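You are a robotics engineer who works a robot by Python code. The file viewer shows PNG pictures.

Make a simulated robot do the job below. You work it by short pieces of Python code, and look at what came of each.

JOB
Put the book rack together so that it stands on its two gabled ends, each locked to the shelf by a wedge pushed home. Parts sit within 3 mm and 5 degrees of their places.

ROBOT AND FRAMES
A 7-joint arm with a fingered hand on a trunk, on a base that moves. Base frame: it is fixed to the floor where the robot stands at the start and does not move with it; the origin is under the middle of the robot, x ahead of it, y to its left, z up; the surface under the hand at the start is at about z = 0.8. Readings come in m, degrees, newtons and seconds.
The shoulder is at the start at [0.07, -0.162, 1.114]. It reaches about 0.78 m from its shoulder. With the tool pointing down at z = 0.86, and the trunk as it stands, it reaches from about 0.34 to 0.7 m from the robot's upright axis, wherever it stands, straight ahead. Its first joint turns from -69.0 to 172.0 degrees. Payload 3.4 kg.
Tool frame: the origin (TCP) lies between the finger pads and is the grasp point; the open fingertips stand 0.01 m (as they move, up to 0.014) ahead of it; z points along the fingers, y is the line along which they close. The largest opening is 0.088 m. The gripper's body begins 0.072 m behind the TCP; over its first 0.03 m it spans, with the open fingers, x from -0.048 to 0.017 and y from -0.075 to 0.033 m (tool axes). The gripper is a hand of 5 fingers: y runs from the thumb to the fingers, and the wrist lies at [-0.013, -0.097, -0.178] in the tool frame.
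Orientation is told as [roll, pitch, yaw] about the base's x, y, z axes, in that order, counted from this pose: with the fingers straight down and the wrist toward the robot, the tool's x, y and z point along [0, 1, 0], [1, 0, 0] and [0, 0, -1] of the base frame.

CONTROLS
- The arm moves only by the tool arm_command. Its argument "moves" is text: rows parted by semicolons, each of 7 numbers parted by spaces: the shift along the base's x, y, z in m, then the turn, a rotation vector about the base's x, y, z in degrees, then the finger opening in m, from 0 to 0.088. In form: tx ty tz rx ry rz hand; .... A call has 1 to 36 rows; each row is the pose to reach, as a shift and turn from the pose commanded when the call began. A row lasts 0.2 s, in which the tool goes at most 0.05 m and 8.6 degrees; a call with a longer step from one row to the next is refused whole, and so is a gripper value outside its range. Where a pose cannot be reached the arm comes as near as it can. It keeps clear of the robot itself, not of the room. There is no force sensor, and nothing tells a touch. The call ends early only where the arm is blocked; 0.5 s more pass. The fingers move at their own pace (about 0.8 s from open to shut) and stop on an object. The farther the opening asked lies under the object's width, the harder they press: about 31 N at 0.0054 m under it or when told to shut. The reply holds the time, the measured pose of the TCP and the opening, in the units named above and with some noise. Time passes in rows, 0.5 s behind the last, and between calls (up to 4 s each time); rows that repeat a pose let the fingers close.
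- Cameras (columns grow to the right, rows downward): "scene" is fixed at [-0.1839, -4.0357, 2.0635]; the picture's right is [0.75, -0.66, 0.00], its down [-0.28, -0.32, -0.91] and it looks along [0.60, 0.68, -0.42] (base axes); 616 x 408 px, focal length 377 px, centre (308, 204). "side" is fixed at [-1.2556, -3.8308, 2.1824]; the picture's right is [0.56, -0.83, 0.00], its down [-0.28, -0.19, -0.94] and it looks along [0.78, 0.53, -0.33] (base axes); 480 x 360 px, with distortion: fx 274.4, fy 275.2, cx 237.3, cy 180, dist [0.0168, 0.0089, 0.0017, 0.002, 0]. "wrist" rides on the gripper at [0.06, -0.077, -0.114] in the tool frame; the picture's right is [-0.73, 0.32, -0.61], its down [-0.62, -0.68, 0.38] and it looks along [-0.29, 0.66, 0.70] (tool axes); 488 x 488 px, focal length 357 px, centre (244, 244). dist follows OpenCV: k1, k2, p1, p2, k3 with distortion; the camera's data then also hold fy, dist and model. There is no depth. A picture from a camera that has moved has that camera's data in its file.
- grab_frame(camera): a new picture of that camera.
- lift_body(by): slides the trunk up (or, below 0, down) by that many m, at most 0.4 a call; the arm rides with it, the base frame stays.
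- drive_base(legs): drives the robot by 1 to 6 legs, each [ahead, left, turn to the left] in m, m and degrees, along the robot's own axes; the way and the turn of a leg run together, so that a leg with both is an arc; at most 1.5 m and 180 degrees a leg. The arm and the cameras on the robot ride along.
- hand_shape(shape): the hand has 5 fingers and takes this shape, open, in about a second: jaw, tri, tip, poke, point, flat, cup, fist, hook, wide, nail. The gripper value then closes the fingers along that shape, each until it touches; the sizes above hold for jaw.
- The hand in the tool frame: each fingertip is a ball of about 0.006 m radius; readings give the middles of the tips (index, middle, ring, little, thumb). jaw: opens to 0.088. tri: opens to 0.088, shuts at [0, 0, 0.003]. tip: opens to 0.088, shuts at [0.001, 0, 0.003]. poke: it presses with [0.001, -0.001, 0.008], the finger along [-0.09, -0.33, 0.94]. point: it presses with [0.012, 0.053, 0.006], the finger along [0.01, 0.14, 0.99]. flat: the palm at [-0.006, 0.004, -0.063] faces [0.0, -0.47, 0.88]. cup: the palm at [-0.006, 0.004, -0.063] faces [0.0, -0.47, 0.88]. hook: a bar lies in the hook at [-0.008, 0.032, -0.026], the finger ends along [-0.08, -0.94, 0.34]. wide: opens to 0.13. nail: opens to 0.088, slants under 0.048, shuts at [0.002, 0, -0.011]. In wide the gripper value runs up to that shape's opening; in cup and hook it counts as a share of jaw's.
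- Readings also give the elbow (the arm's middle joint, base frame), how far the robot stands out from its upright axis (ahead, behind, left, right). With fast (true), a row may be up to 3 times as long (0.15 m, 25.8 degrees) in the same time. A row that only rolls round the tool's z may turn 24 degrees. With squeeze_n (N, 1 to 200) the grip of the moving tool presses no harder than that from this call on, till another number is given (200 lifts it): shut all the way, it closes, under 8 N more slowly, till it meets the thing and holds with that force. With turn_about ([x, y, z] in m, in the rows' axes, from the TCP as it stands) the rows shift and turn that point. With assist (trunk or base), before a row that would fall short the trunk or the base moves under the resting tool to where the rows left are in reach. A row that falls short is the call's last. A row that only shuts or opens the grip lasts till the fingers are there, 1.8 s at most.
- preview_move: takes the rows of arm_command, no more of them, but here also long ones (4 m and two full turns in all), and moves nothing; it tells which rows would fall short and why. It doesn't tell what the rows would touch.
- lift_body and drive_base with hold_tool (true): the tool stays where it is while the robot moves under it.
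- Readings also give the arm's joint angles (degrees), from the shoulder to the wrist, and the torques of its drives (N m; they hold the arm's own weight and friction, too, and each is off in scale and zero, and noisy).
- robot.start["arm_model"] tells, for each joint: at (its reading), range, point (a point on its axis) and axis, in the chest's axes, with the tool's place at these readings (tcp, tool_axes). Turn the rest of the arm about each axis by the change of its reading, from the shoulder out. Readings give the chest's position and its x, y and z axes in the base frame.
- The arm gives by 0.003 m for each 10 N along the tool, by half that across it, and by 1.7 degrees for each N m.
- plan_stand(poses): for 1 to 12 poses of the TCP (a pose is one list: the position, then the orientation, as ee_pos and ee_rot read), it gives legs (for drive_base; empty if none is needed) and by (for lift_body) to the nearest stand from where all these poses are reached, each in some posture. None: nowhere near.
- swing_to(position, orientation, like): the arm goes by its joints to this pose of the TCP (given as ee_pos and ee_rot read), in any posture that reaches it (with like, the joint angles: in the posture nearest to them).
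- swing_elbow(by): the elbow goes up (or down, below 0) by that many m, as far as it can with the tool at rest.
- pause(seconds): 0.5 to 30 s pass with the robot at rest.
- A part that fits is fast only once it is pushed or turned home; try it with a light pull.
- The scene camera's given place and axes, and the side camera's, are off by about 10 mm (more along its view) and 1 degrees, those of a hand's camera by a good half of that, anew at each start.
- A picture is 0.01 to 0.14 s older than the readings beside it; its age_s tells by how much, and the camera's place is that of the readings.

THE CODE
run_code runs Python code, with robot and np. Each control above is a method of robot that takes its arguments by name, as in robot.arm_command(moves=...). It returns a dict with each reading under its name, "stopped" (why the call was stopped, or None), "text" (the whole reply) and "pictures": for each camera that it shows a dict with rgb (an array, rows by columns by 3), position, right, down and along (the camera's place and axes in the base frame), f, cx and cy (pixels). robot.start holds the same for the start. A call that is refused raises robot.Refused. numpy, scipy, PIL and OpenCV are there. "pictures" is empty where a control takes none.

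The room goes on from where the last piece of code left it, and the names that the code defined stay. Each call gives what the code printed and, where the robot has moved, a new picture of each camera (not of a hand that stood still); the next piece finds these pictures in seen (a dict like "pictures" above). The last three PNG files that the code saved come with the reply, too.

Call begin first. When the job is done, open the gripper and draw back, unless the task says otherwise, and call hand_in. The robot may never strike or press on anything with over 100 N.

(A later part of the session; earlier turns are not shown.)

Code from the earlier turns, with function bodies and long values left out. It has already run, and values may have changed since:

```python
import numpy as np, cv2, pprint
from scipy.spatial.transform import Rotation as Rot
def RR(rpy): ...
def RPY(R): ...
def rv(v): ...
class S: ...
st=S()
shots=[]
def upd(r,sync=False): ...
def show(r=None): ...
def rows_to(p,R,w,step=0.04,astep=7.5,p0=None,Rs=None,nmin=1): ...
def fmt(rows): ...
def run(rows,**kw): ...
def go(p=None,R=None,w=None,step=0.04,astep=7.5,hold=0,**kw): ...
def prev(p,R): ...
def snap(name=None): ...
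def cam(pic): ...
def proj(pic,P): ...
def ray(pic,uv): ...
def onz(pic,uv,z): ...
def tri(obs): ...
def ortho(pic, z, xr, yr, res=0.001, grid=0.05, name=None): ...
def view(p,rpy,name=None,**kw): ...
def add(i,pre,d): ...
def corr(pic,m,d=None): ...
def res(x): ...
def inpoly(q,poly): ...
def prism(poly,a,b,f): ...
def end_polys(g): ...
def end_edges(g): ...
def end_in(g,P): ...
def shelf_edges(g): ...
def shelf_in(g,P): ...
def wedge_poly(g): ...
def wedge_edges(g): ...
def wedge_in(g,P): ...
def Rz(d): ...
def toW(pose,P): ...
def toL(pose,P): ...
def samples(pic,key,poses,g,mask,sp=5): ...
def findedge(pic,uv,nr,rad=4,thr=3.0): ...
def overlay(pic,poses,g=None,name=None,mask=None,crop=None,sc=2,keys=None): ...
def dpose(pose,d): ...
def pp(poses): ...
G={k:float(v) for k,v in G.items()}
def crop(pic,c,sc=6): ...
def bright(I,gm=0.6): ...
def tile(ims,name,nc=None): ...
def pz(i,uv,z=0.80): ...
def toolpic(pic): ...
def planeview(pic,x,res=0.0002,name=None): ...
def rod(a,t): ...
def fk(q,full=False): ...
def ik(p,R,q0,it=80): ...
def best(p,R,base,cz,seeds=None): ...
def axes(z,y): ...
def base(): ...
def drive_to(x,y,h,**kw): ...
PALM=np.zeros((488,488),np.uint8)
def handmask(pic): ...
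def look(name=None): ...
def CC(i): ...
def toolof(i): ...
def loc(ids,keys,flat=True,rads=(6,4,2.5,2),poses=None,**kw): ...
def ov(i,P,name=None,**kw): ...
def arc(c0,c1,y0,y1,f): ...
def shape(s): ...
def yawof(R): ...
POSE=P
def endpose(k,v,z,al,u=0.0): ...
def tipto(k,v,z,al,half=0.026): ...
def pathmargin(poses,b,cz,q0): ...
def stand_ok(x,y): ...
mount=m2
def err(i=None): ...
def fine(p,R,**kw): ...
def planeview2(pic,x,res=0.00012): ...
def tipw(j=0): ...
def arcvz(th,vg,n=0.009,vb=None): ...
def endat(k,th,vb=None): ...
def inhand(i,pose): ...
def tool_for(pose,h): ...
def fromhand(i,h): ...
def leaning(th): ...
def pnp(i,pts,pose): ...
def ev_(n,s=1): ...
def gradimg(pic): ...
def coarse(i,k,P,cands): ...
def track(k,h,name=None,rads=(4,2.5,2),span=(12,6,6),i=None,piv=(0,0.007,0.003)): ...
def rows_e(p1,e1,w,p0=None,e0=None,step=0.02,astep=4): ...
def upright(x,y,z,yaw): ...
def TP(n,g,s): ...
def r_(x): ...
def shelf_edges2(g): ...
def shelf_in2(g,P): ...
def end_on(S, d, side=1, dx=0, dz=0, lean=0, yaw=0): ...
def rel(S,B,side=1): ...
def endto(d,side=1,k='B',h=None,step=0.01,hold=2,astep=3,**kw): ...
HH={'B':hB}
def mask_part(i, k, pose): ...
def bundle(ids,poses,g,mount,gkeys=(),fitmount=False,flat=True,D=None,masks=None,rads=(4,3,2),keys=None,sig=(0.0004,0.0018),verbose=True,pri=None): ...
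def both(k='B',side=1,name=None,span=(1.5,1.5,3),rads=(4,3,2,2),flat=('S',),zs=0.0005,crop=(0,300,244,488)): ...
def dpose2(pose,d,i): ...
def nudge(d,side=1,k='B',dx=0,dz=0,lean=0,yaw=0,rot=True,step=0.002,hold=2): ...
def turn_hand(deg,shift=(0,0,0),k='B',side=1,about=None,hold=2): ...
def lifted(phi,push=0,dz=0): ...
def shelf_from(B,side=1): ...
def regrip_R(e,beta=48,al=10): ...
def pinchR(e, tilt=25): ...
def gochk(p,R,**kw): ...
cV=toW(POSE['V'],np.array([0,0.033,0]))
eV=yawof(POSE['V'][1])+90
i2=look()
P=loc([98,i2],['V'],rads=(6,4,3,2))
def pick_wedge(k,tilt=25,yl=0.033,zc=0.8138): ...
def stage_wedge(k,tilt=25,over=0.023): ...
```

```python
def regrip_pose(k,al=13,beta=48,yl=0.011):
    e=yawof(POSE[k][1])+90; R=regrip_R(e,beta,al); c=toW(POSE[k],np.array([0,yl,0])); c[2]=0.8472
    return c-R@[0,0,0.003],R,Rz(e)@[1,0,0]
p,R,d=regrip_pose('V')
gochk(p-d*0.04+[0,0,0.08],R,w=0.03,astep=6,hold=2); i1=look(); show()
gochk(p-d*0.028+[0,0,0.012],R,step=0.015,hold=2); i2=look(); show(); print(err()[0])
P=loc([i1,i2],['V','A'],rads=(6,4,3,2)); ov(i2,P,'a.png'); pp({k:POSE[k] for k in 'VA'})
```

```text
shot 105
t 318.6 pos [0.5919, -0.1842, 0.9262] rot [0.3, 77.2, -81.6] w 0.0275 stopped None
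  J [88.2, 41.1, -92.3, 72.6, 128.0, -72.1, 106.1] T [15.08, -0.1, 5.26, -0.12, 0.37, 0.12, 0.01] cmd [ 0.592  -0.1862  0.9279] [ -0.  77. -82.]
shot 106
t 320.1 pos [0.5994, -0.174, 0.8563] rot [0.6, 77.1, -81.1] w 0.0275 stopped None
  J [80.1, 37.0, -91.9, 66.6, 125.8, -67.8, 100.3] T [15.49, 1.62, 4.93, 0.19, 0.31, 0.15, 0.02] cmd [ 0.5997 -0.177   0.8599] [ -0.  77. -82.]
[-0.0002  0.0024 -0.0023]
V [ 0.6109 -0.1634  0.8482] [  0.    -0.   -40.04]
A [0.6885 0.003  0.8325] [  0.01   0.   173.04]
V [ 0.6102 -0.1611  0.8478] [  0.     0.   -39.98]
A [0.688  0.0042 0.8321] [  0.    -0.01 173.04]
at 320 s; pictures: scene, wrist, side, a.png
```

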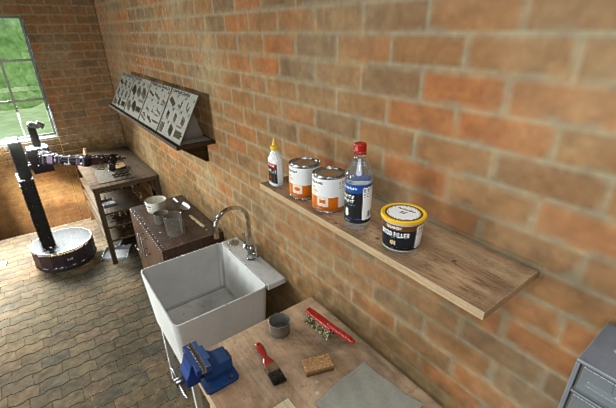

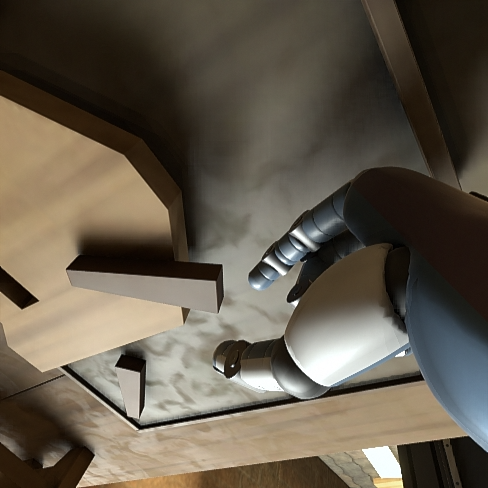

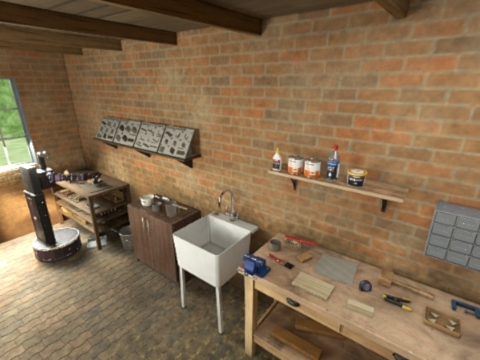

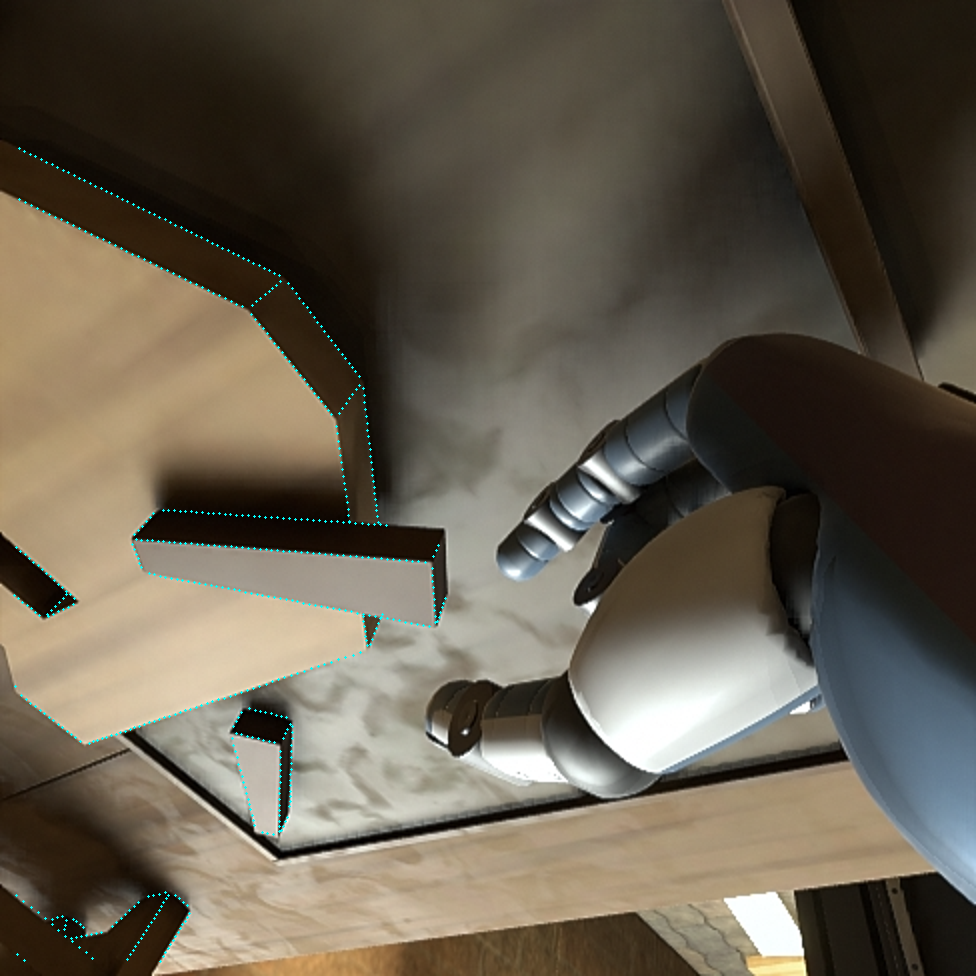

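```python
POSE.update({k:P[k] for k in 'VA'})
def regrip(k):
    p,R,d=regrip_pose(k)
    fine(p-d*0.02,R,step=0.005,hold=1); print(err()[0],st.last['joint torques'][:4])
    fine(p,R,step=0.005,hold=1); i=look(); P=loc([i],[k],rads=(4,3,2),pri=lambda P,g,m:np.array([(P[k][0][2]-0.8475)/0.0005])); h=inhand(i,P[k])
    t=toL(h,np.array(st.last['fingertips']))[[0,4]]; print('tips',t,st.last['joint torques'][:4]); c=t.mean(0)
    go(st.p-P[k][1]@(c-[0,0.011,0]),step=0.002,hold=1); i=look(); P=loc([i],[k],poses=P,rads=(4,3,2),pri=lambda P,g,m:np.array([(P[k][0][2]-0.8475)/0.0005])); h=inhand(i,P[k])
    print('tips',toL(h,np.array(st.last['fingertips']))[[0,4]])
    go(w=0.02,hold=1); go(w=0.0,hold=3,squeeze_n=10); print(st.last['width'],st.last['fingertips'][0],st.last['fingertips'][4])
    go(st.p+[0,0,0.02],step=0.005); go(st.p+[0,0,0.03],step=0.015,hold=1)
    return h
HH['V']=regrip('V'); HH['V']=track('V',HH['V'],'a.png',span=(15,9,12),piv=(0,0,0.003))
```

```text
[-0.0001  0.0028 -0.0016] [14.79, 1.28, 4.76, 0.11]
shot 107
V [ 0.6112 -0.1634  0.8477] [  0.   -0.  -39.9]
tips [[ 0.0032  0.0085 -0.0211]
 [-0.0033  0.0142  0.019 ]] [16.04, 1.43, 4.63, 0.11]
shot 108
V [ 0.6106 -0.1647  0.8477] [ -0.    -0.   -39.98]
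tips [[ 0.0027  0.0073 -0.0193]
 [-0.0038  0.0131  0.0207]]
0.0089 [0.0011, 0.0085, 0.0033] [-0.0004, -0.0105, 0.0023]
shot 109
V [ 0.6121 -0.1647  0.9005] [ -1.84  -7.92 -39.85]
 score 9.8 TCP in part [ 0.0024  0.008  -0.0015] turn in hand [-7.03  0.93 -3.88] tips [[0.0009, 0.0099, -0.0103], [0.0347, -0.0306, 0.0066], [0.0, 0.0105, 0.0087]]
at 328 s; pictures: scene, wrist, side, a.png
```

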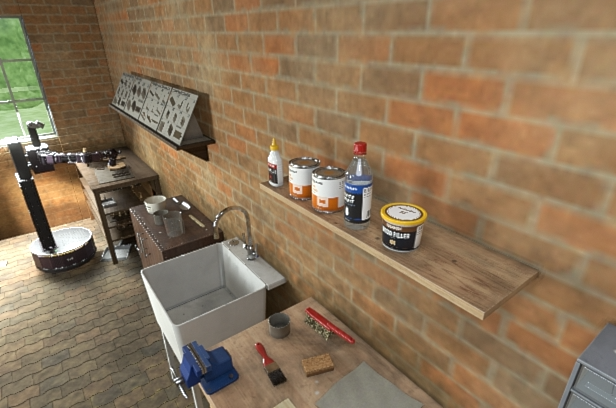

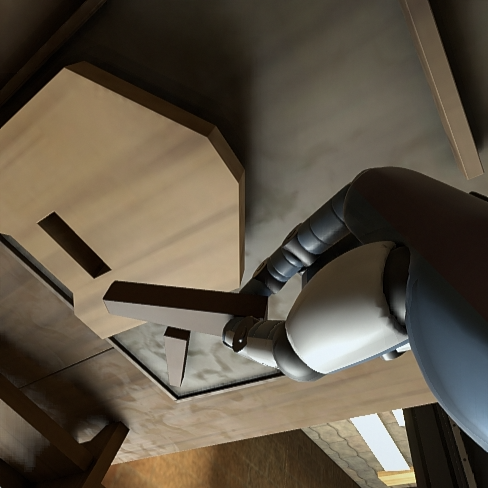

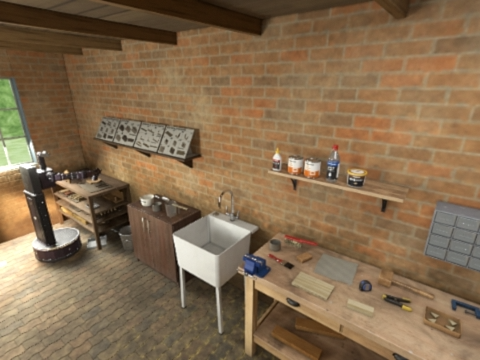

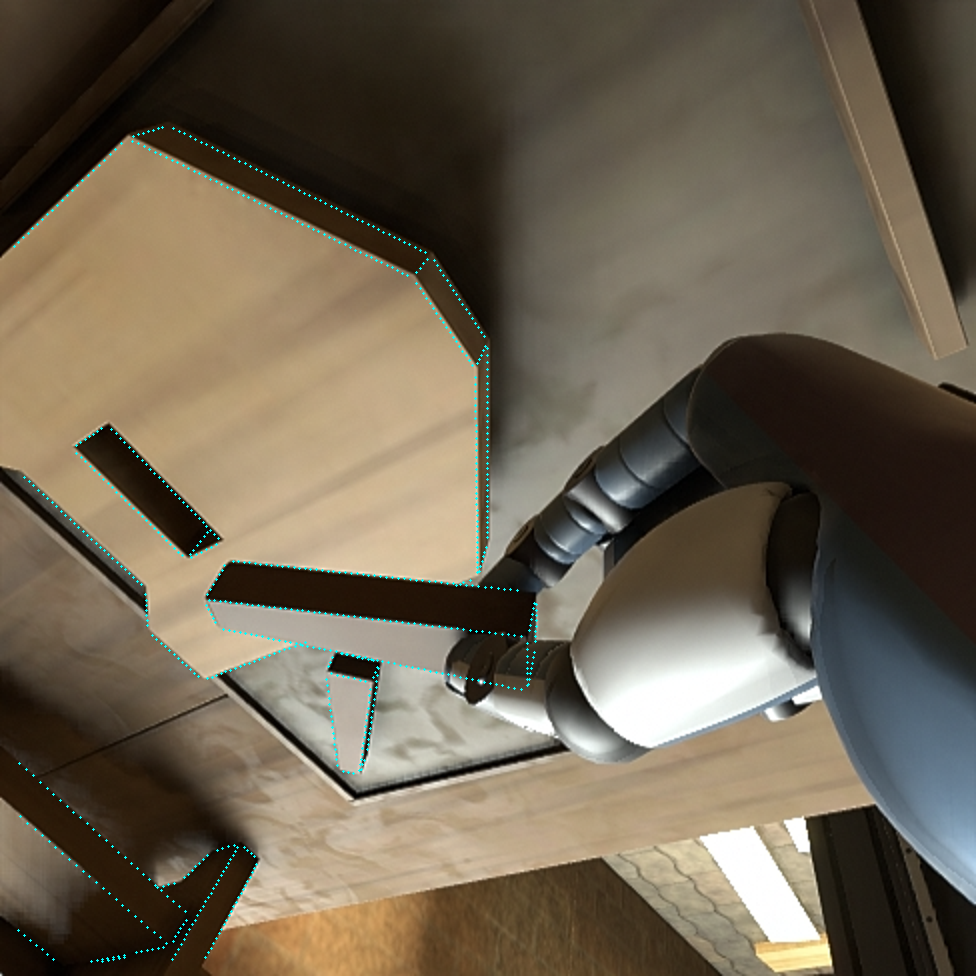

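```python
TIPM=np.zeros((488,488),np.uint8)
cv2.fillPoly(TIPM,[np.array([(435,650),(465,620),(520,635),(575,635),(600,760),(540,745),(440,700)])//2,np.array([(465,590),(515,525),(590,435),(700,360),(720,500),(600,600),(560,590)])//2],1); TIPM=(TIPM|PALM)>0
XM={'m':None}
def look(name=None):
    p=snap(name); p['mask']=handmask(p)
    if XM['m'] is not None: p['mask']=p['mask']|XM['m']
    return len(shots)-1
XM['m']=TIPM; shots[109]['mask']|=TIPM
G['ws']=0.0
wk=['wL','wT','w0','w1','ws']
P1,g1,D1,_=bundle([103,104,105,106],{'V':(np.array([0.6105,-0.162,0.848]),Rz(-40)),'A':POSE['A']},G,mount,wk,rads=(4,3,2,1.5),sig=(0.0006,0.0025)); print({k:round(g1[k]*1000,2) for k in wk},bundle.sd[12:17]*1000); pp(P1)
tile([bright(crop(shots[109],(95,270,155,330),9)),bright(crop(shots[104],(60,265,110,315),10.8)),bright(crop(shots[97],(0,270,50,320),10.8))],'a.png')
```

```text
rad 4 n 1436 rms 0.516
rad 3 n 1443 rms 0.395
rad 2 n 1428 rms 0.293
rad 1.5 n 1428 rms 0.28
{'wL': np.float64(73.86), 'wT': np.float64(12.38), 'w0': np.float64(10.33), 'w1': np.float64(20.39), 'ws': np.float64(-0.04)} [0.1373 0.1484 0.1038 0.1193 0.6064]
V [ 0.6103 -0.1625  0.8471] [  0.     0.01 -40.17]
A [0.6883 0.0035 0.8324] [  0.01  -0.   173.06]
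at 328 s; pictures: a.png
```

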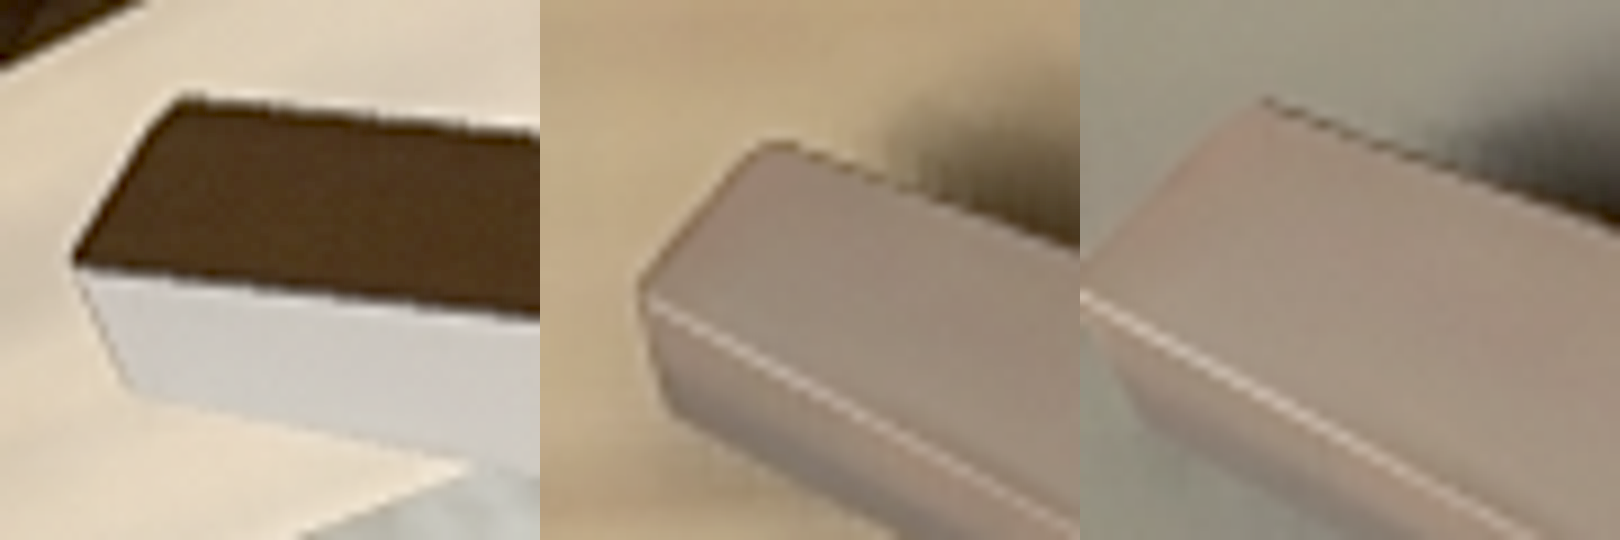

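```python
G.update(wT=0.012,wL=0.0735,w0=0.0105,w1=0.02035,ws=0.0)
def wedge_in_slot(S,depth,side=1,dx=0,dy=0.0268,lean=3.8,tw=0,roll=0):
    # depth: how far the tip's middle is below the tenon's top; dy: the tip's middle from the shoulder
    Q=S[1]@Rz(0 if side==1 else 180); tip=S[0]+Q@[dx,G['sL']+dy,G['sT']-depth]
    R=Q@rv([-lean,roll,0])@Rz(tw)@np.array([[0,1,0],[0,0,-1],[-1,0,0]]).T
    return tip-R@[0,G['wL'],0],R
def wrel(S,Wp,side=1):
    Q=S[1]@Rz(0 if side==1 else 180); t=Q.T@(toW(Wp,np.array([0,G['wL'],0]))-S[0])-[0,G['sL'],G['sT']]; h=Q.T@(Wp[0]-S[0])-[0,G['sL'],G['sT']]
    a=np.degrees(Rot.from_matrix(Q.T@Wp[1]@np.array([[0,1,0],[0,0,-1],[-1,0,0]])).as_rotvec())
    print('  tip: side %.2f out %.2f depth %.2f | head: side %.2f out %.2f high %.2f | lean %.2f roll %.2f twist %.2f'%(t[0]*1e3,t[1]*1e3,-t[2]*1e3,*(h*1e3),-a[0],a[1],a[2])); return t,a
poses=[tool_for(wedge_in_slot(POSE['S'],d),HH['V']) for d in (-0.04,0,0.05)]; print(poses[1][0],RPY(poses[1][1]),poses[1][1])
res_=[]
for x,y in [(-0.1,0.0),(-0.1,0.15),(-0.1,0.3),(0.0,0.0),(0.0,0.15),(0.0,0.3)]:
    for h in (-15,0,15):
        for cz in (1.05,1.15,1.25):
            m,qs=pathmargin(poses,(x,y,h),cz,[90,30,-100,100,40,-40,50]); res_.append((round(m,1),x,y,h,cz,qs))
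res_.sort(key=lambda a:-a[0])
for r in res_[:6]: print(r[:5],r[5][1])
```

```text
[0.4687 0.2663 0.9327] [-45.0532  -7.3978  88.3822] [[-0.7039  0.028   0.7104]
 [ 0.1113  0.9912  0.0711]
 [-0.702   0.1285 -0.7007]]
(np.float64(44.0), -0.1, 0.3, 0, 1.25) [ 65.  41. -93.  95.  31. -15. -12.]
(np.float64(42.0), -0.1, 0.15, 15, 1.25) [ 55.  37. -80.  98.  13. -34.   3.]
(np.float64(41.1), -0.1, 0.15, 0, 1.15) [ 70.  20. -83.  96.  34. -40.  -9.]
(np.float64(37.8), -0.1, 0.15, 0, 1.25) [ 59.  17. -85.  86.  23. -30.  -9.]
(np.float64(37.4), -0.1, 0.3, 0, 1.15) [ 71.  45. -83. 106.  52. -28. -26.]
(np.float64(35.6), -0.1, 0.15, 0, 1.05) [ 85.  21. -83.  99.  48. -45.  -9.]
at 328 s; pictures: none, as the robot has not moved
```

```python
print(onz(CC(63),(105/2,345/2),0.01),onz(CC(63),(235/2,372/2),0.01))
p,R=poses[0]
gochk([0.56,-0.17,0.96],st.R); gochk([0.52,-0.17,0.97],R,astep=6); 
upd(robot.lift_body(by=0.09,hold_tool=True),True)
drive_to(-0.11,-0.1,0); drive_to(-0.11,0.17,0); show()
HH['V']=track('V',HH['V'],span=(6,9,6),piv=(0,0,0.003))
p,R=tool_for(wedge_in_slot(POSE['S'],-0.025,dy=0.05),HH['V']); gochk(p,R,step=0.02,hold=2)
HH['V']=track('V',HH['V'],'a.png',span=(3,3,3),piv=(0,0,0.003)); wrel(POSE['S'],POSE['V'])
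```

```text
[-0.4343  0.2095  0.01  ] [-0.5268  0.4072  0.01  ]
UNREACH would fall short: row 10, 11, 12, 13, 14, 15, 16, 17 (row 10: joint 5, 7 at its end (1 is at the shoulder); short by 0.001 m and 5.0 degrees; another posture of the arm reaches the last pose; with assist the robot looks for a place from which the rows are in reach)
fingertips at the last pose, as now bent (base frame): [[0.522, -0.159, 0.966], [0.49, -0.174, 1.007], [0.496, -0.179, 1.02], [0.5, -0
Traceback (most recent call last):
  File "code77", line 4, in <module>
    gochk([0.56,-0.17,0.96],st.R); gochk([0.52,-0.17,0.97],R,astep=6);
                                   ~~~~~^^^^^^^^^^^^^^^^^^^^^^^^^^^^^
  File "code68", line 7, in gochk
    if not t.startswith('every'): print('UNREACH',t[:400]); raise RuntimeError('unreachable')
                                                            ^^^^^^^^^^^^^^^^^^^^^^^^^^^^^^^^^
RuntimeError: unreachable
at 329 s; pictures: scene, wrist, side
```

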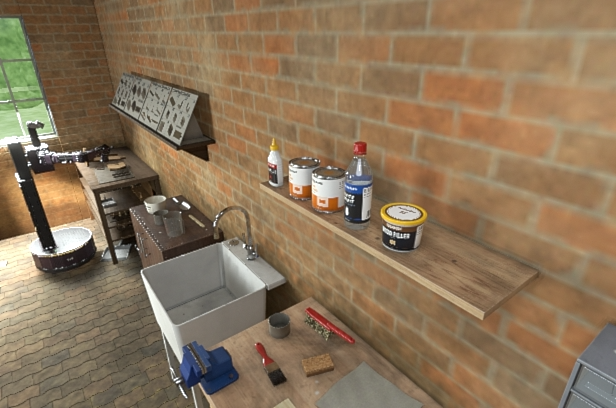

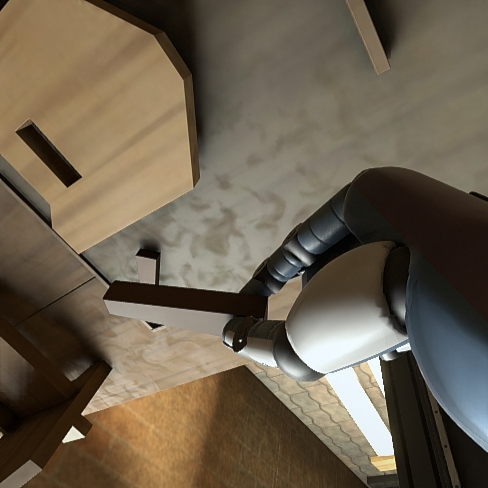

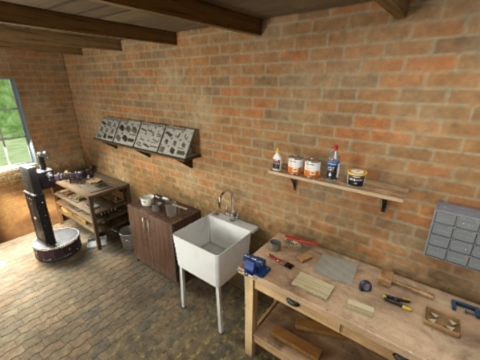

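```python
p,R=poses[0]
gochk([0.54,-0.17,0.98],[0,-15,5],astep=6); gochk([0.50,-0.17,0.98],R,astep=6); show()
upd(robot.lift_body(by=0.09,hold_tool=True),True)
drive_to(-0.08,-0.05,0); drive_to(-0.08,0.17,0); show()
HH['V']=track('V',HH['V'],span=(6,9,6),piv=(0,0,0.003))
p,R=tool_for(wedge_in_slot(POSE['S'],-0.025,dy=0.05),HH['V']); gochk(p,R,step=0.02,hold=2)
HH['V']=track('V',HH['V'],'a.png',span=(3,3,3),piv=(0,0,0.003)); wrel(POSE['S'],POSE['V'])
```

```text
t 337.0 pos [0.5002, -0.1688, 0.9769] rot [-44.7, -7.8, 88.4] w 0.009 stopped None
  J [126.1, 54.1, -130.4, 136.3, 31.2, -24.1, 24.2] T [8.97, -3.53, 4.78, -1.36, -0.26, 0.11, 0.06] cmd [ 0.5  -0.17  0.98] [-45.1  -7.4  88.4]
base [-0.0749, -0.0492, -0.1] None [0.47, 0.261, 0.261, 0.475]
base [-0.0814, 0.171, 0.0] None [0.471, 0.261, 0.261, 0.475]
t 342.6 pos [0.3748, 0.1052, 0.9774] rot [-45.3, -7.4, 88.2] w 0.0096 stopped None
  J [102.1, 55.6, -123.4, 134.1, 9.3, -28.7, 28.8] T [9.62, -0.25, 4.81, 0.38, -0.33, 0.18, -0.01] cmd [0.3748 0.1052 0.9774] [-45.3  -7.4  88.2]
shot 110
V [0.3788 0.1046 0.9857] [-95.37  -3.48 174.8 ]
 score 10.2 TCP in part [0.0042 0.0073 0.0002] turn in hand [-2.17 -0.19  5.36] tips [[0.0028, 0.0101, -0.0092], [0.0365, -0.0318, 0.0057], [0.0029, 0.0096, 0.0113]]
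shot 111
V [0.4655 0.2711 0.9663] [-77.73 -12.04 157.42]
 score 4.2 TCP in part [0.0129 0.0097 0.01  ] turn in hand [19.98 10.47  5.78] tips [[0.0143, 0.0109, 0.0002], [0.0471, -0.021, 0.0323], [0.0061, 0.0105, 0.0177]]
  tip: side -3.76 out 51.64 depth -26.16 | head: side 6.05 out 41.23 high 98.24 | lean -6.85 roll 8.97 twist -18.51
at 345 s; pictures: scene, wrist, side, a.png
```

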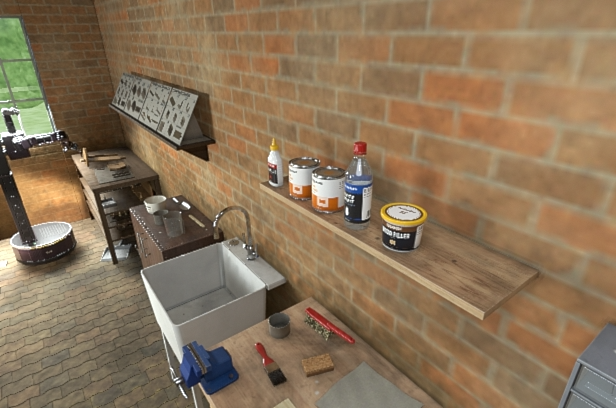

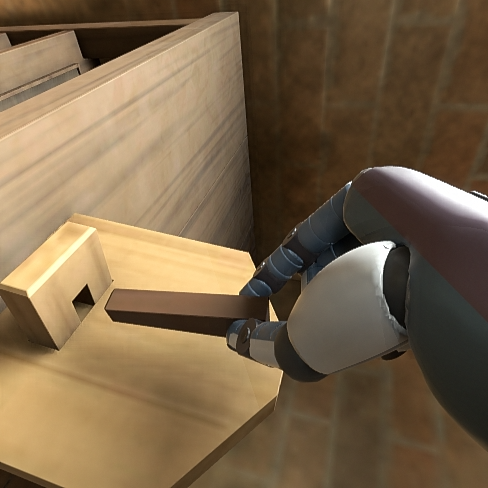

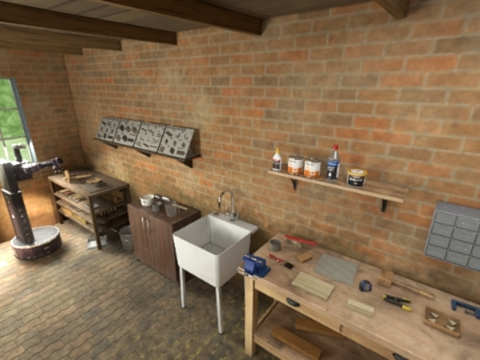

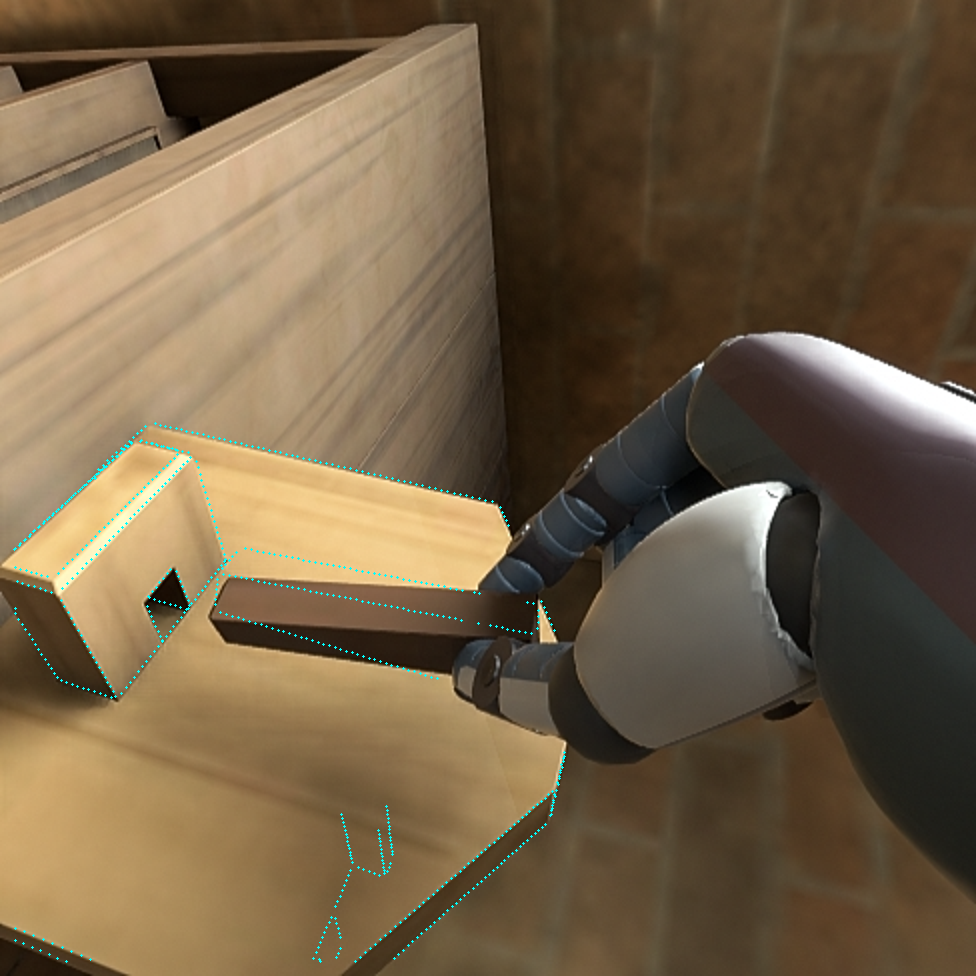

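```python
def wv(n):  # corners: t/h (tip, head), o/i (+x, -x), u/d (+z, -z)
    w=G['w0'] if n[0]=='t' else G['w1']; return ((1 if n[1]=='o' else -1)*w/2,G['wL'] if n[0]=='t' else 0,(1 if n[2]=='u' else -1)*G['wT']/2)
def wfit(k,i,h,rads=(3,2,1.5),name=None,crop_=(60,230,290,380)):
    p,Rt=toolof(i); tips=np.array(shots[i]['last']['fingertips'])[[0,4]]; midp=p+Rt@tips.mean(0)
    pri=lambda P,g,m:(toL(P[k],midp)-[0,0.010,0])/[0.002,0.002,0.0006]
    P,g,D,m=bundle([i],{k:fromhand(i,h)},G,mount,flat=False,rads=rads,sig=(1e-5,1e-5),pri=pri,verbose=False)
    h2=inhand(i,P[k]); print(' rms %.2f n %d'%(bundle.rms,bundle.n),'tips',toL(h2,tips).round(4).tolist(),'tip in tool',toW(h2,np.array([0,G['wL'],0])),'turn',np.degrees(Rot.from_matrix(h2[1]@h[1].T).as_rotvec()).round(1))
    if name: tile([bright(crop(shots[i],crop_,3.4),0.8),overlay(CC(i),P,mask=shots[i]['mask'],crop=crop_,sc=3.4)],name)
    return h2
h109=inhand(109,(np.array([0.6121,-0.1647,0.9005]),Rot.from_euler('xyz',[-1.84,-7.92,-39.85],degrees=True).as_matrix()))
h109=wfit('V',109,h109)
ps=pnp(111,[(wv('tou'),(211,616)),(wv('tod'),(231,577)),(wv('tiu'),(226,643)),(wv('hod'),(539,592)),(wv('hou'),(536,636))],fromhand(111,h109))
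hV=wfit('V',111,inhand(111,ps),name='a.png'); print(np.degrees(Rot.from_matrix(hV[1]@h109[1].T).as_rotvec()))
h110=wfit('V',110,hV,name='b.png')
```

```text
rms 0.32 n 120 tips [[0.0028, 0.0096, -0.0091], [0.0016, 0.0103, 0.0099]] tip in tool [ 0.0464 -0.009   0.0459] turn [0.9 0.4 0.4]
pnp res 0.81
 rms 0.38 n 116 tips [[0.0032, 0.0098, -0.0091], [0.0028, 0.0101, 0.0101]] tip in tool [ 0.0432 -0.0106  0.0481] turn [-4.4 -1.9 -1.5]
[-2.5261 -1.1967 -5.4735]
 rms 0.50 n 23 tips [[-0.0032, 0.009, -0.0097], [0.0001, 0.0127, 0.0101]] tip in tool [ 0.0462 -0.016   0.0433] turn [ 0.7  0.2 -4.8]
at 345 s; pictures: a.png, b.png
```

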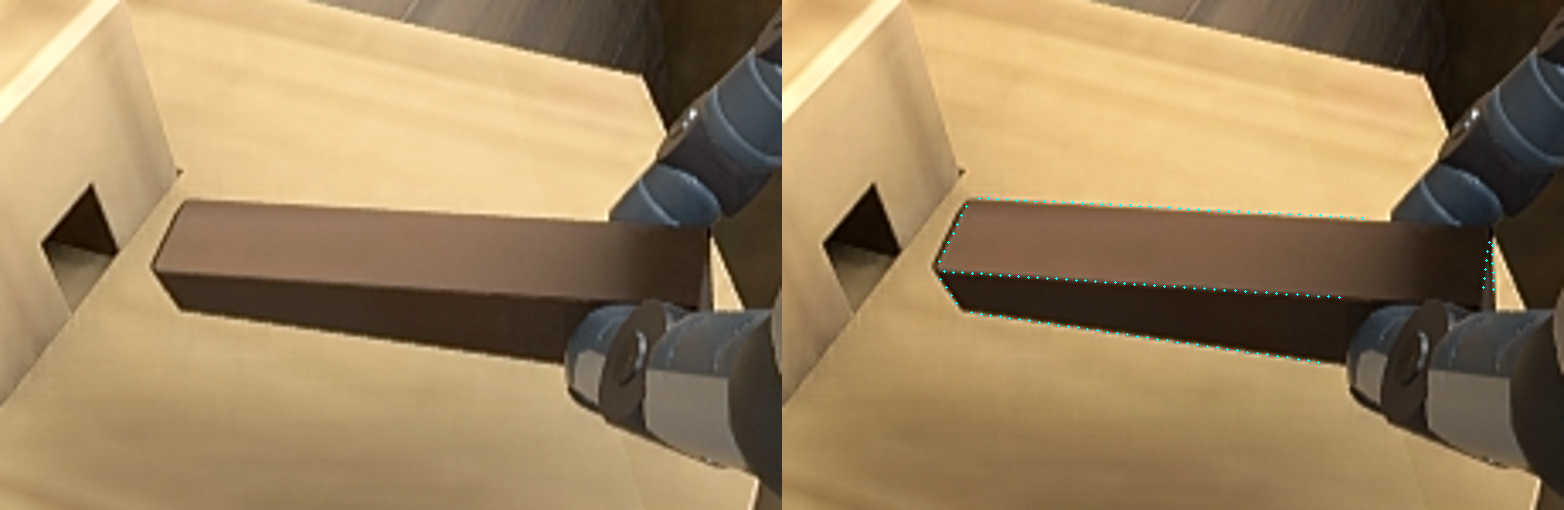

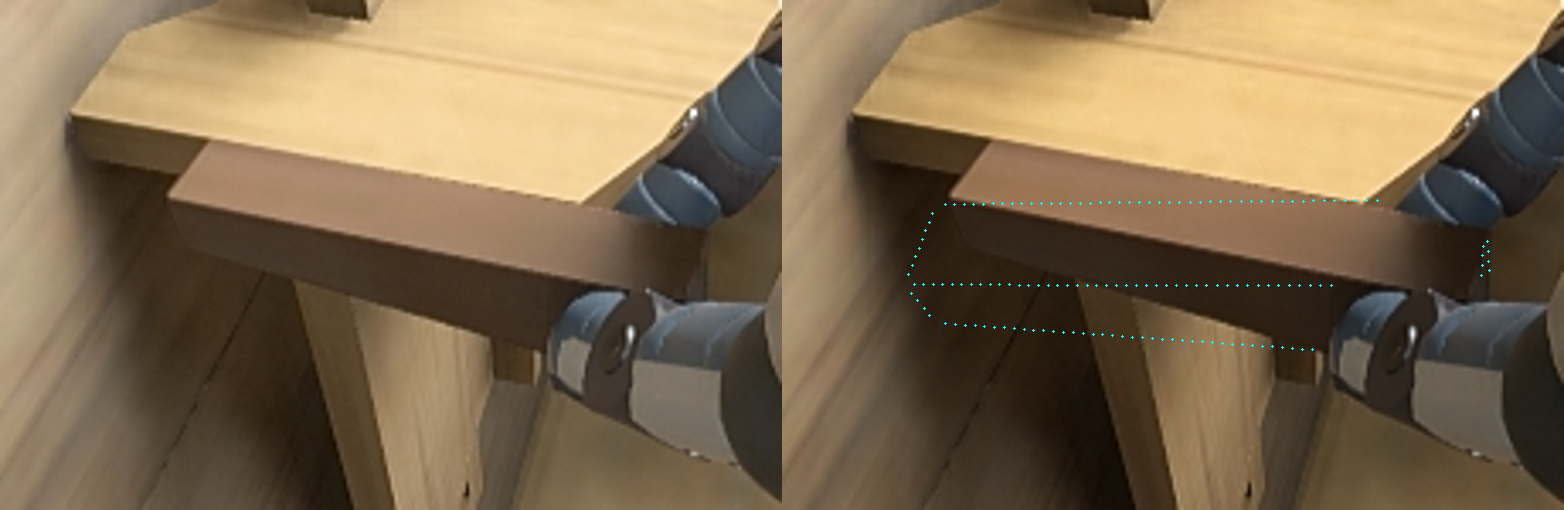

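```python
def wtrack(k,name=None,span=9):
    i=look(); h=HH[k]; P={k:fromhand(i,h)}; p,Rt=toolof(i); c=toW(P[k],np.array([0,0.010,0]))
    for sp,stp,tr in ((span,1.0,(0,)),(1.5,0.5,(-0.001,0,0.001))):
        o,R=P[k]; cands=[]
        for a in np.arange(-sp,sp+.01,stp):
            for b in np.arange(-sp,sp+.01,stp*1.5):
                Q=rv(R@[a,0,b])
                for ty in tr:
                    for tz in tr: cands.append((c+Q@(o-c)+R@[0,ty,tz],Q@R))
        P[k],s=coarse(i,k,P,cands)
    HH[k]=wfit(k,i,inhand(i,P[k]),rads=(4,3,2,1.5),name=name); POSE[k]=fromhand(i,HH[k]); return i
HH['V']=hV
for n in range(4):
    upd(robot.pause(seconds=1.0)); wtrack('V'); print(st.last['fingertips'][0],st.last['fingertips'][4])
for n in range(4):
    go(st.p+[0,0,0.002*(-1)**n],hold=1); wtrack('V','a.png'); print(st.last['fingertips'][0],st.last['fingertips'][4])
```

```text
shot 112
 rms 0.39 n 118 tips [[0.0026, 0.0098, -0.0095], [0.0035, 0.0099, 0.0106]] tip in tool [ 0.0443 -0.0077  0.0481] turn [-0.8 -2.3  0.8]
[0.001, 0.0092, 0.0036] [-0.0006, -0.0107, 0.0019]
shot 113
 rms 0.34 n 119 tips [[0.0028, 0.01, -0.0093], [0.0035, 0.0104, 0.0102]] tip in tool [ 0.0454 -0.0072  0.0469] turn [ 2.6 -1.5  2.3]
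[0.001, 0.0092, 0.0036] [0.0005, -0.0102, 0.0016]
shot 114
 rms 0.35 n 119 tips [[0.0028, 0.0099, -0.0093], [0.0035, 0.0104, 0.0102]] tip in tool [ 0.0454 -0.0072  0.0469] turn [ 0.3 -0.7 -0.5]
[0.001, 0.0092, 0.0036] [0.0005, -0.0102, 0.0016]
shot 115
 rms 0.32 n 118 tips [[0.0027, 0.0099, -0.0095], [0.0022, 0.0098, 0.0105]] tip in tool [ 0.0466 -0.0037  0.0468] turn [ 0.8 -3.7  3.1]
[0.001, 0.0092, 0.0036] [0.0008, -0.0107, 0.002]
shot 116
 rms 0.36 n 118 tips [[0.0028, 0.0099, -0.0094], [0.0023, 0.0097, 0.0106]] tip in tool [ 0.0466 -0.0037  0.0469] turn [-0.6 -2.2  0.5]
[0.001, 0.0092, 0.0036] [0.0008, -0.0107, 0.002]
shot 117
 rms 0.33 n 118 tips [[0.0027, 0.0099, -0.0095], [0.0022, 0.0098, 0.0105]] tip in tool [ 0.0466 -0.0037  0.0468] turn [-1.4 -3.3  1.2]
[0.001, 0.0092, 0.0036] [0.0008, -0.0107, 0.002]
shot 118
 rms 0.36 n 118 tips [[0.0028, 0.0099, -0.0094], [0.0023, 0.0098, 0.0106]] tip in tool [ 0.0466 -0.0037  0.0469] turn [-0.6 -2.2  0.5]
[0.001, 0.0092, 0.0036] [0.0008, -0.0107, 0.002]
shot 119
 rms 0.35 n 120 tips [[0.0027, 0.0099, -0.0094], [0.0023, 0.0098, 0.0105]] tip in tool [ 0.0465 -0.0037  0.0469] turn [-0.1 -2.3 -0.3]
[0.001, 0.0092, 0.0036] [0.0008, -0.0107, 0.002]
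at 351 s; pictures: scene, wrist, side, a.png
```

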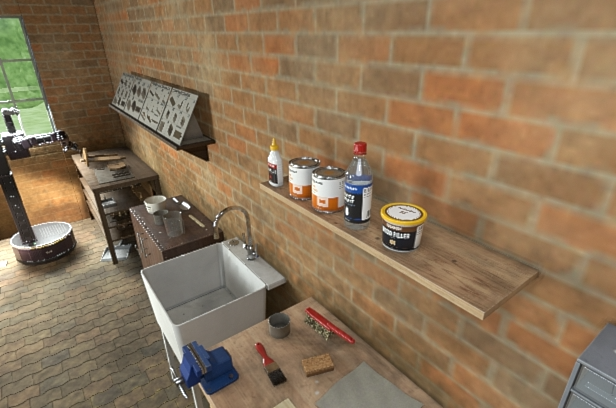

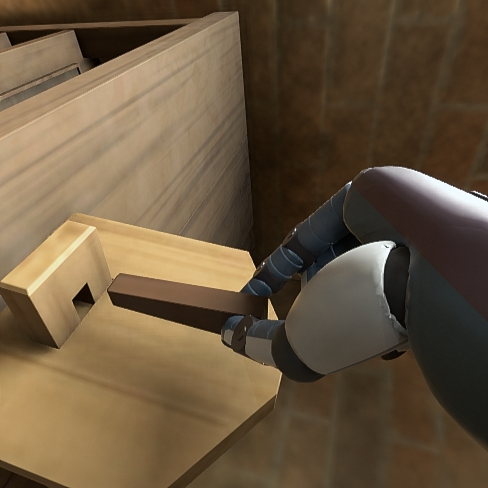

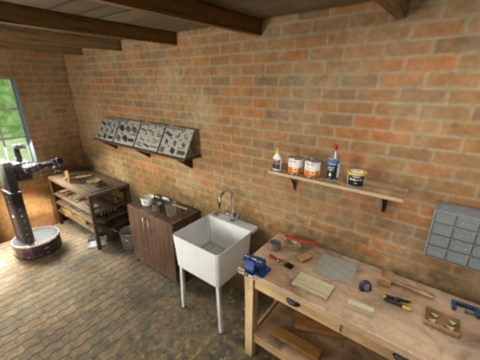

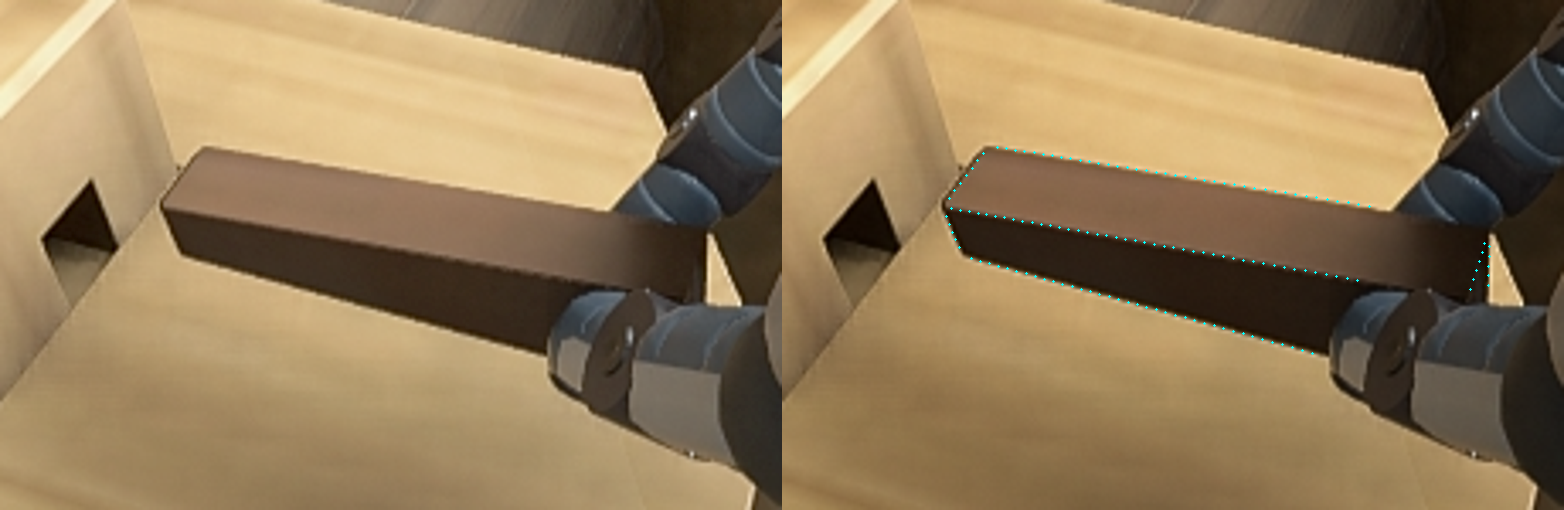

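```python
def camfit(i,fixed,occ):
    P={k:POSE[k] for k in fixed+occ}
    pri=lambda Q,g,m:np.concatenate([np.r_[(Q[k][0]-POSE[k][0])/1e-4,Rot.from_matrix(Q[k][1]@POSE[k][1].T).as_rotvec()/3e-4] for k in fixed])
    Q,g,D,m=bundle([i],P,G,mount,keys=fixed,flat=False,rads=(5,3,2,2),sig=(0.0012,0.004),pri=pri,verbose=False)
    loc.D=D; loc.ids=[i]; return D[0]
def wsee(k,E='B',side=1,name=None):
    import io,contextlib
    with contextlib.redirect_stdout(io.StringIO()): i=wtrack(k)
    r1=bundle.rms; n1=bundle.n
    d=camfit(i,['S',E],[k]); POSE[k]=dpose2(POSE[k],d,i); t,a=wrel(POSE['S'],POSE[k],side)
    print('     fit',round(r1,2),n1,round(bundle.rms,2),'cam',(d[:3]*1000).round(1),'T',st.last['joint torques'][:4])
    if name: tile([bright(crop(shots[i],(30,200,290,400),3),0.8),ov(i,{q:POSE[q] for q in ('S',E,k)},crop=(30,200,290,400),sc=3)],name)
    return t,a
def wnudge(k,depth,side=1,rot=True,step=0.004,hold=1,**kw):
    tgt=wedge_in_slot(POSE['S'],depth,side,**kw); cur=POSE[k]; tp=np.array([0,G['wL'],0])
    Q=tgt[1]@cur[1].T if rot else np.eye(3)
    return go(toW(tgt,tp)+Q@(st.p-toW(cur,tp)),Q@st.R,step=step,astep=2.5,hold=hold)
def wstart(k,E='B',side=1):
    t,a=wsee(k,E,side)
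    for n in range(8):
        wnudge(k,-0.004 if -t[2]>-0.013 else -0.010,side,rot=np.abs(a-[-3.8,0,0]).max()>1.0,dy=0.0272); t,a=wsee(k,E,side,'a.png')
        if abs(t[0])<0.0006 and abs(t[1]-0.0272)<0.0015 and abs(a[2])<2.5 and abs(a[1])<2 and t[2]<0.006:
            wnudge(k,0.006,side,rot=False,dy=0.0272,step=0.004); return wsee(k,E,side,'b.png')
t,a=wstart('V')
```

```text
tip: side -2.21 out 50.21 depth -26.68 | head: side -1.08 out 54.98 high 99.92 | lean 3.74 roll 0.87 twist -0.22
     fit 0.34 120 0.34 cam [-0.6  0.5  1.5] T [13.6, -0.26, 5.36, -0.82]
  tip: side -0.16 out 25.50 depth -10.36 | head: side 1.04 out 31.32 high 83.51 | lean 4.55 roll 1.00 twist 1.77
     fit 0.34 116 0.39 cam [0.2 0.5 0.5] T [13.65, 0.09, 5.45, -0.85]
  tip: side -4.82 out 33.15 depth -4.38 | head: side -0.47 out 32.02 high 77.63 | lean -0.77 roll 3.41 twist -3.69
     fit 0.23 82 0.36 cam [0.4 0.1 1.4] T [13.89, 0.74, 5.47, -0.9]
  tip: side 3.92 out 25.08 depth -3.35 | head: side 0.01 out 32.60 high 76.26 | lean 5.97 roll -2.92 twist 2.84
     fit 0.3 121 0.35 cam [-0.9 -0.6  0.4] T [13.64, 0.5, 6.07, -0.53]
  tip: side 0.53 out 24.96 depth -3.65 | head: side 0.61 out 31.55 high 76.75 | lean 5.15 roll 0.07 twist 0.78
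     fit 0.28 118 0.36 cam [-0.2  0.6  0.2] T [14.59, -0.29, 5.58, -0.49]
  tip: side 0.61 out 29.49 depth -4.07 | head: side -0.81 out 35.25 high 77.22 | lean 4.47 roll -1.30 twist -4.52
     fit 0.33 111 0.37 cam [ 0.3 -0.  -0.1] T [14.59, 0.24, 5.18, -0.8]
  tip: side 0.93 out 26.82 depth -4.55 | head: side 0.46 out 31.72 high 77.76 | lean 3.83 roll -0.37 twist 0.37
     fit 0.33 125 0.37 cam [-1.3 -0.  -0.2] T [14.03, -0.01, 5.39, -1.0]
  tip: side 0.70 out 27.92 depth -3.91 | head: side 0.07 out 32.92 high 77.12 | lean 3.91 roll -0.51 twist 0.30
     fit 0.32 120 0.37 cam [-1.1  0.4 -0.3] T [14.19, 0.34, 5.27, -0.7]
  tip: side 0.61 out 25.07 depth -3.17 | head: side -0.77 out 31.43 high 76.28 | lean 4.99 roll -1.01 twist 2.02
     fit 0.32 118 0.38 cam [ 0.1 -0.6 -0.9] T [15.0, 0.94, 5.27, -0.72]
Traceback (most recent call last):
  File "code81", line 25, in <module>
    t,a=wstart('V')
    ^^^
TypeError: cannot unpack non-iterable NoneType object
at 359 s; pictures: scene, wrist, side, a.png
```

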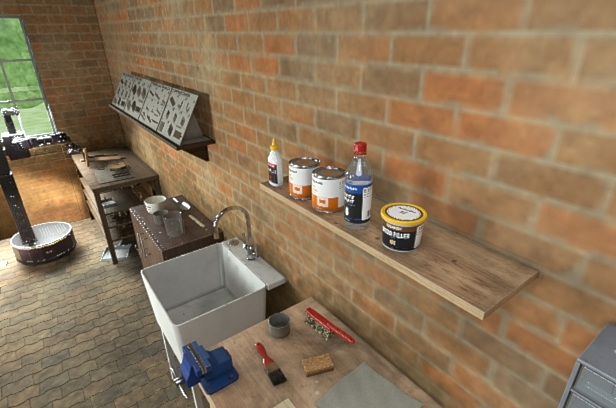

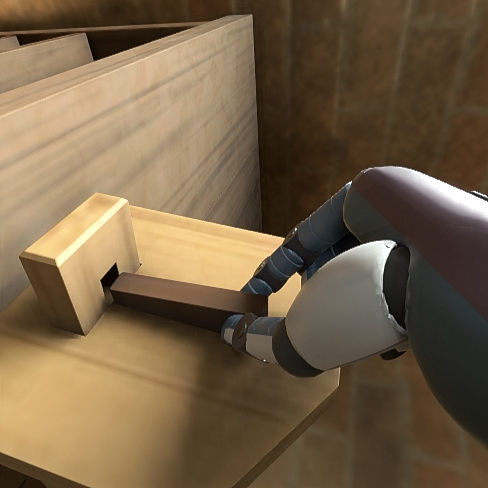

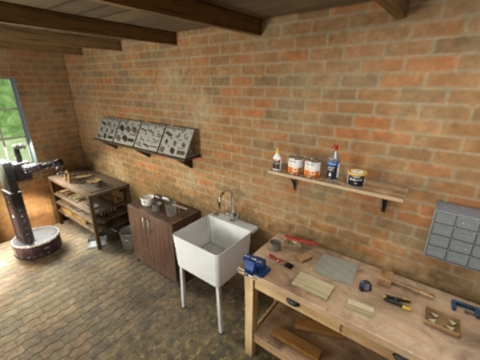

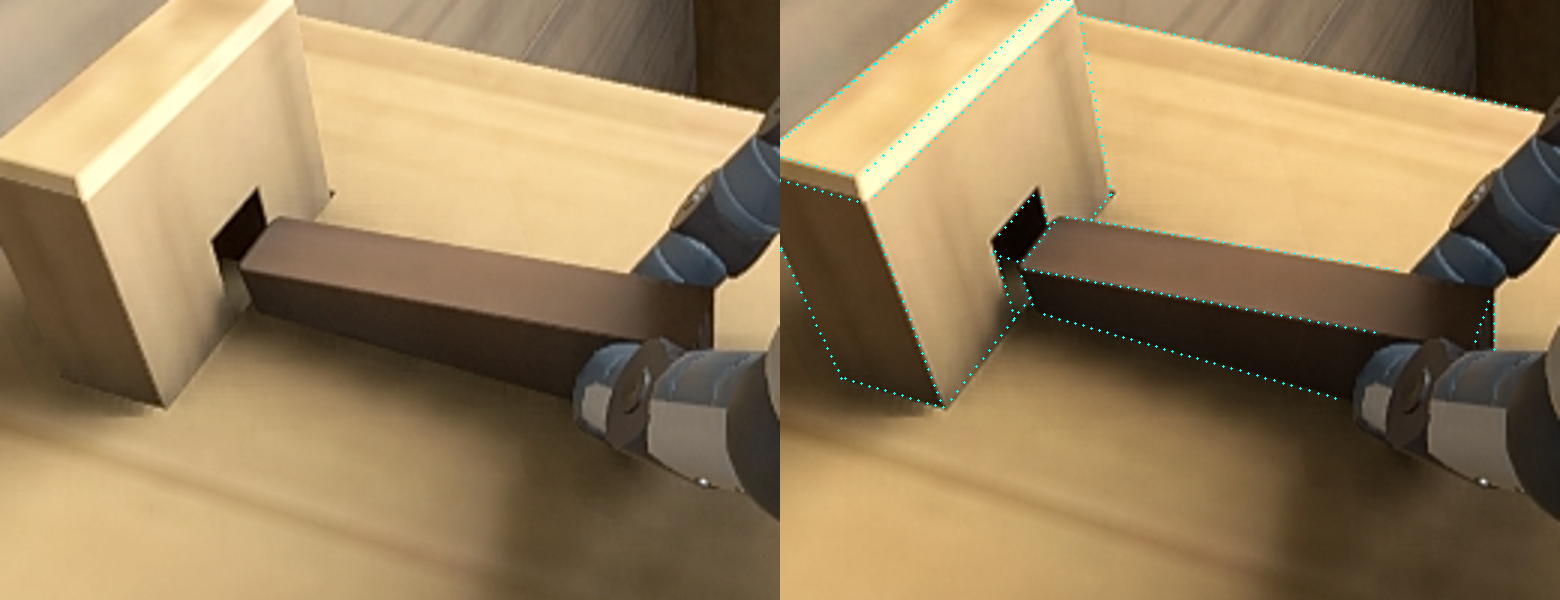

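```python
def wstart(k,E='B',side=1):
    t,a=wsee(k,E,side)
    for n in range(8):
        if abs(t[0])<0.001 and abs(t[1]-0.0272)<0.0025 and abs(a[2])<3 and abs(a[1])<2.5 and t[2]<0.006:
            wnudge(k,-0.001,side,rot=False,dy=0.0272,step=0.004,hold=0); go(st.p+POSE['S'][1]@[0,0,-0.007],step=0.0035,hold=1); return wsee(k,E,side,'b.png')
        wnudge(k,-0.004 if -t[2]>-0.013 else -0.010,side,rot=np.abs(a-[-3.8,0,0]).max()>2.0,dy=0.0272); t,a=wsee(k,E,side,'a.png')
    return t,a
t,a=wstart('V')
```

```text
tip: side 0.63 out 25.05 depth -3.15 | head: side -0.76 out 31.45 high 76.28 | lean 5.02 roll -1.00 twist 2.06
     fit 0.32 119 0.38 cam [ 0.1 -0.6 -0.9] T [15.0, 0.94, 5.27, -0.72]
  tip: side -0.02 out 25.72 depth -0.21 | head: side 1.15 out 36.06 high 72.90 | lean 8.02 roll 1.40 twist 6.98
     fit 0.4 116 0.4 cam [-0.6  0.3 -0.5] T [11.77, 0.16, 3.79, -0.34]
at 361 s; pictures: scene, wrist, side, b.png
```

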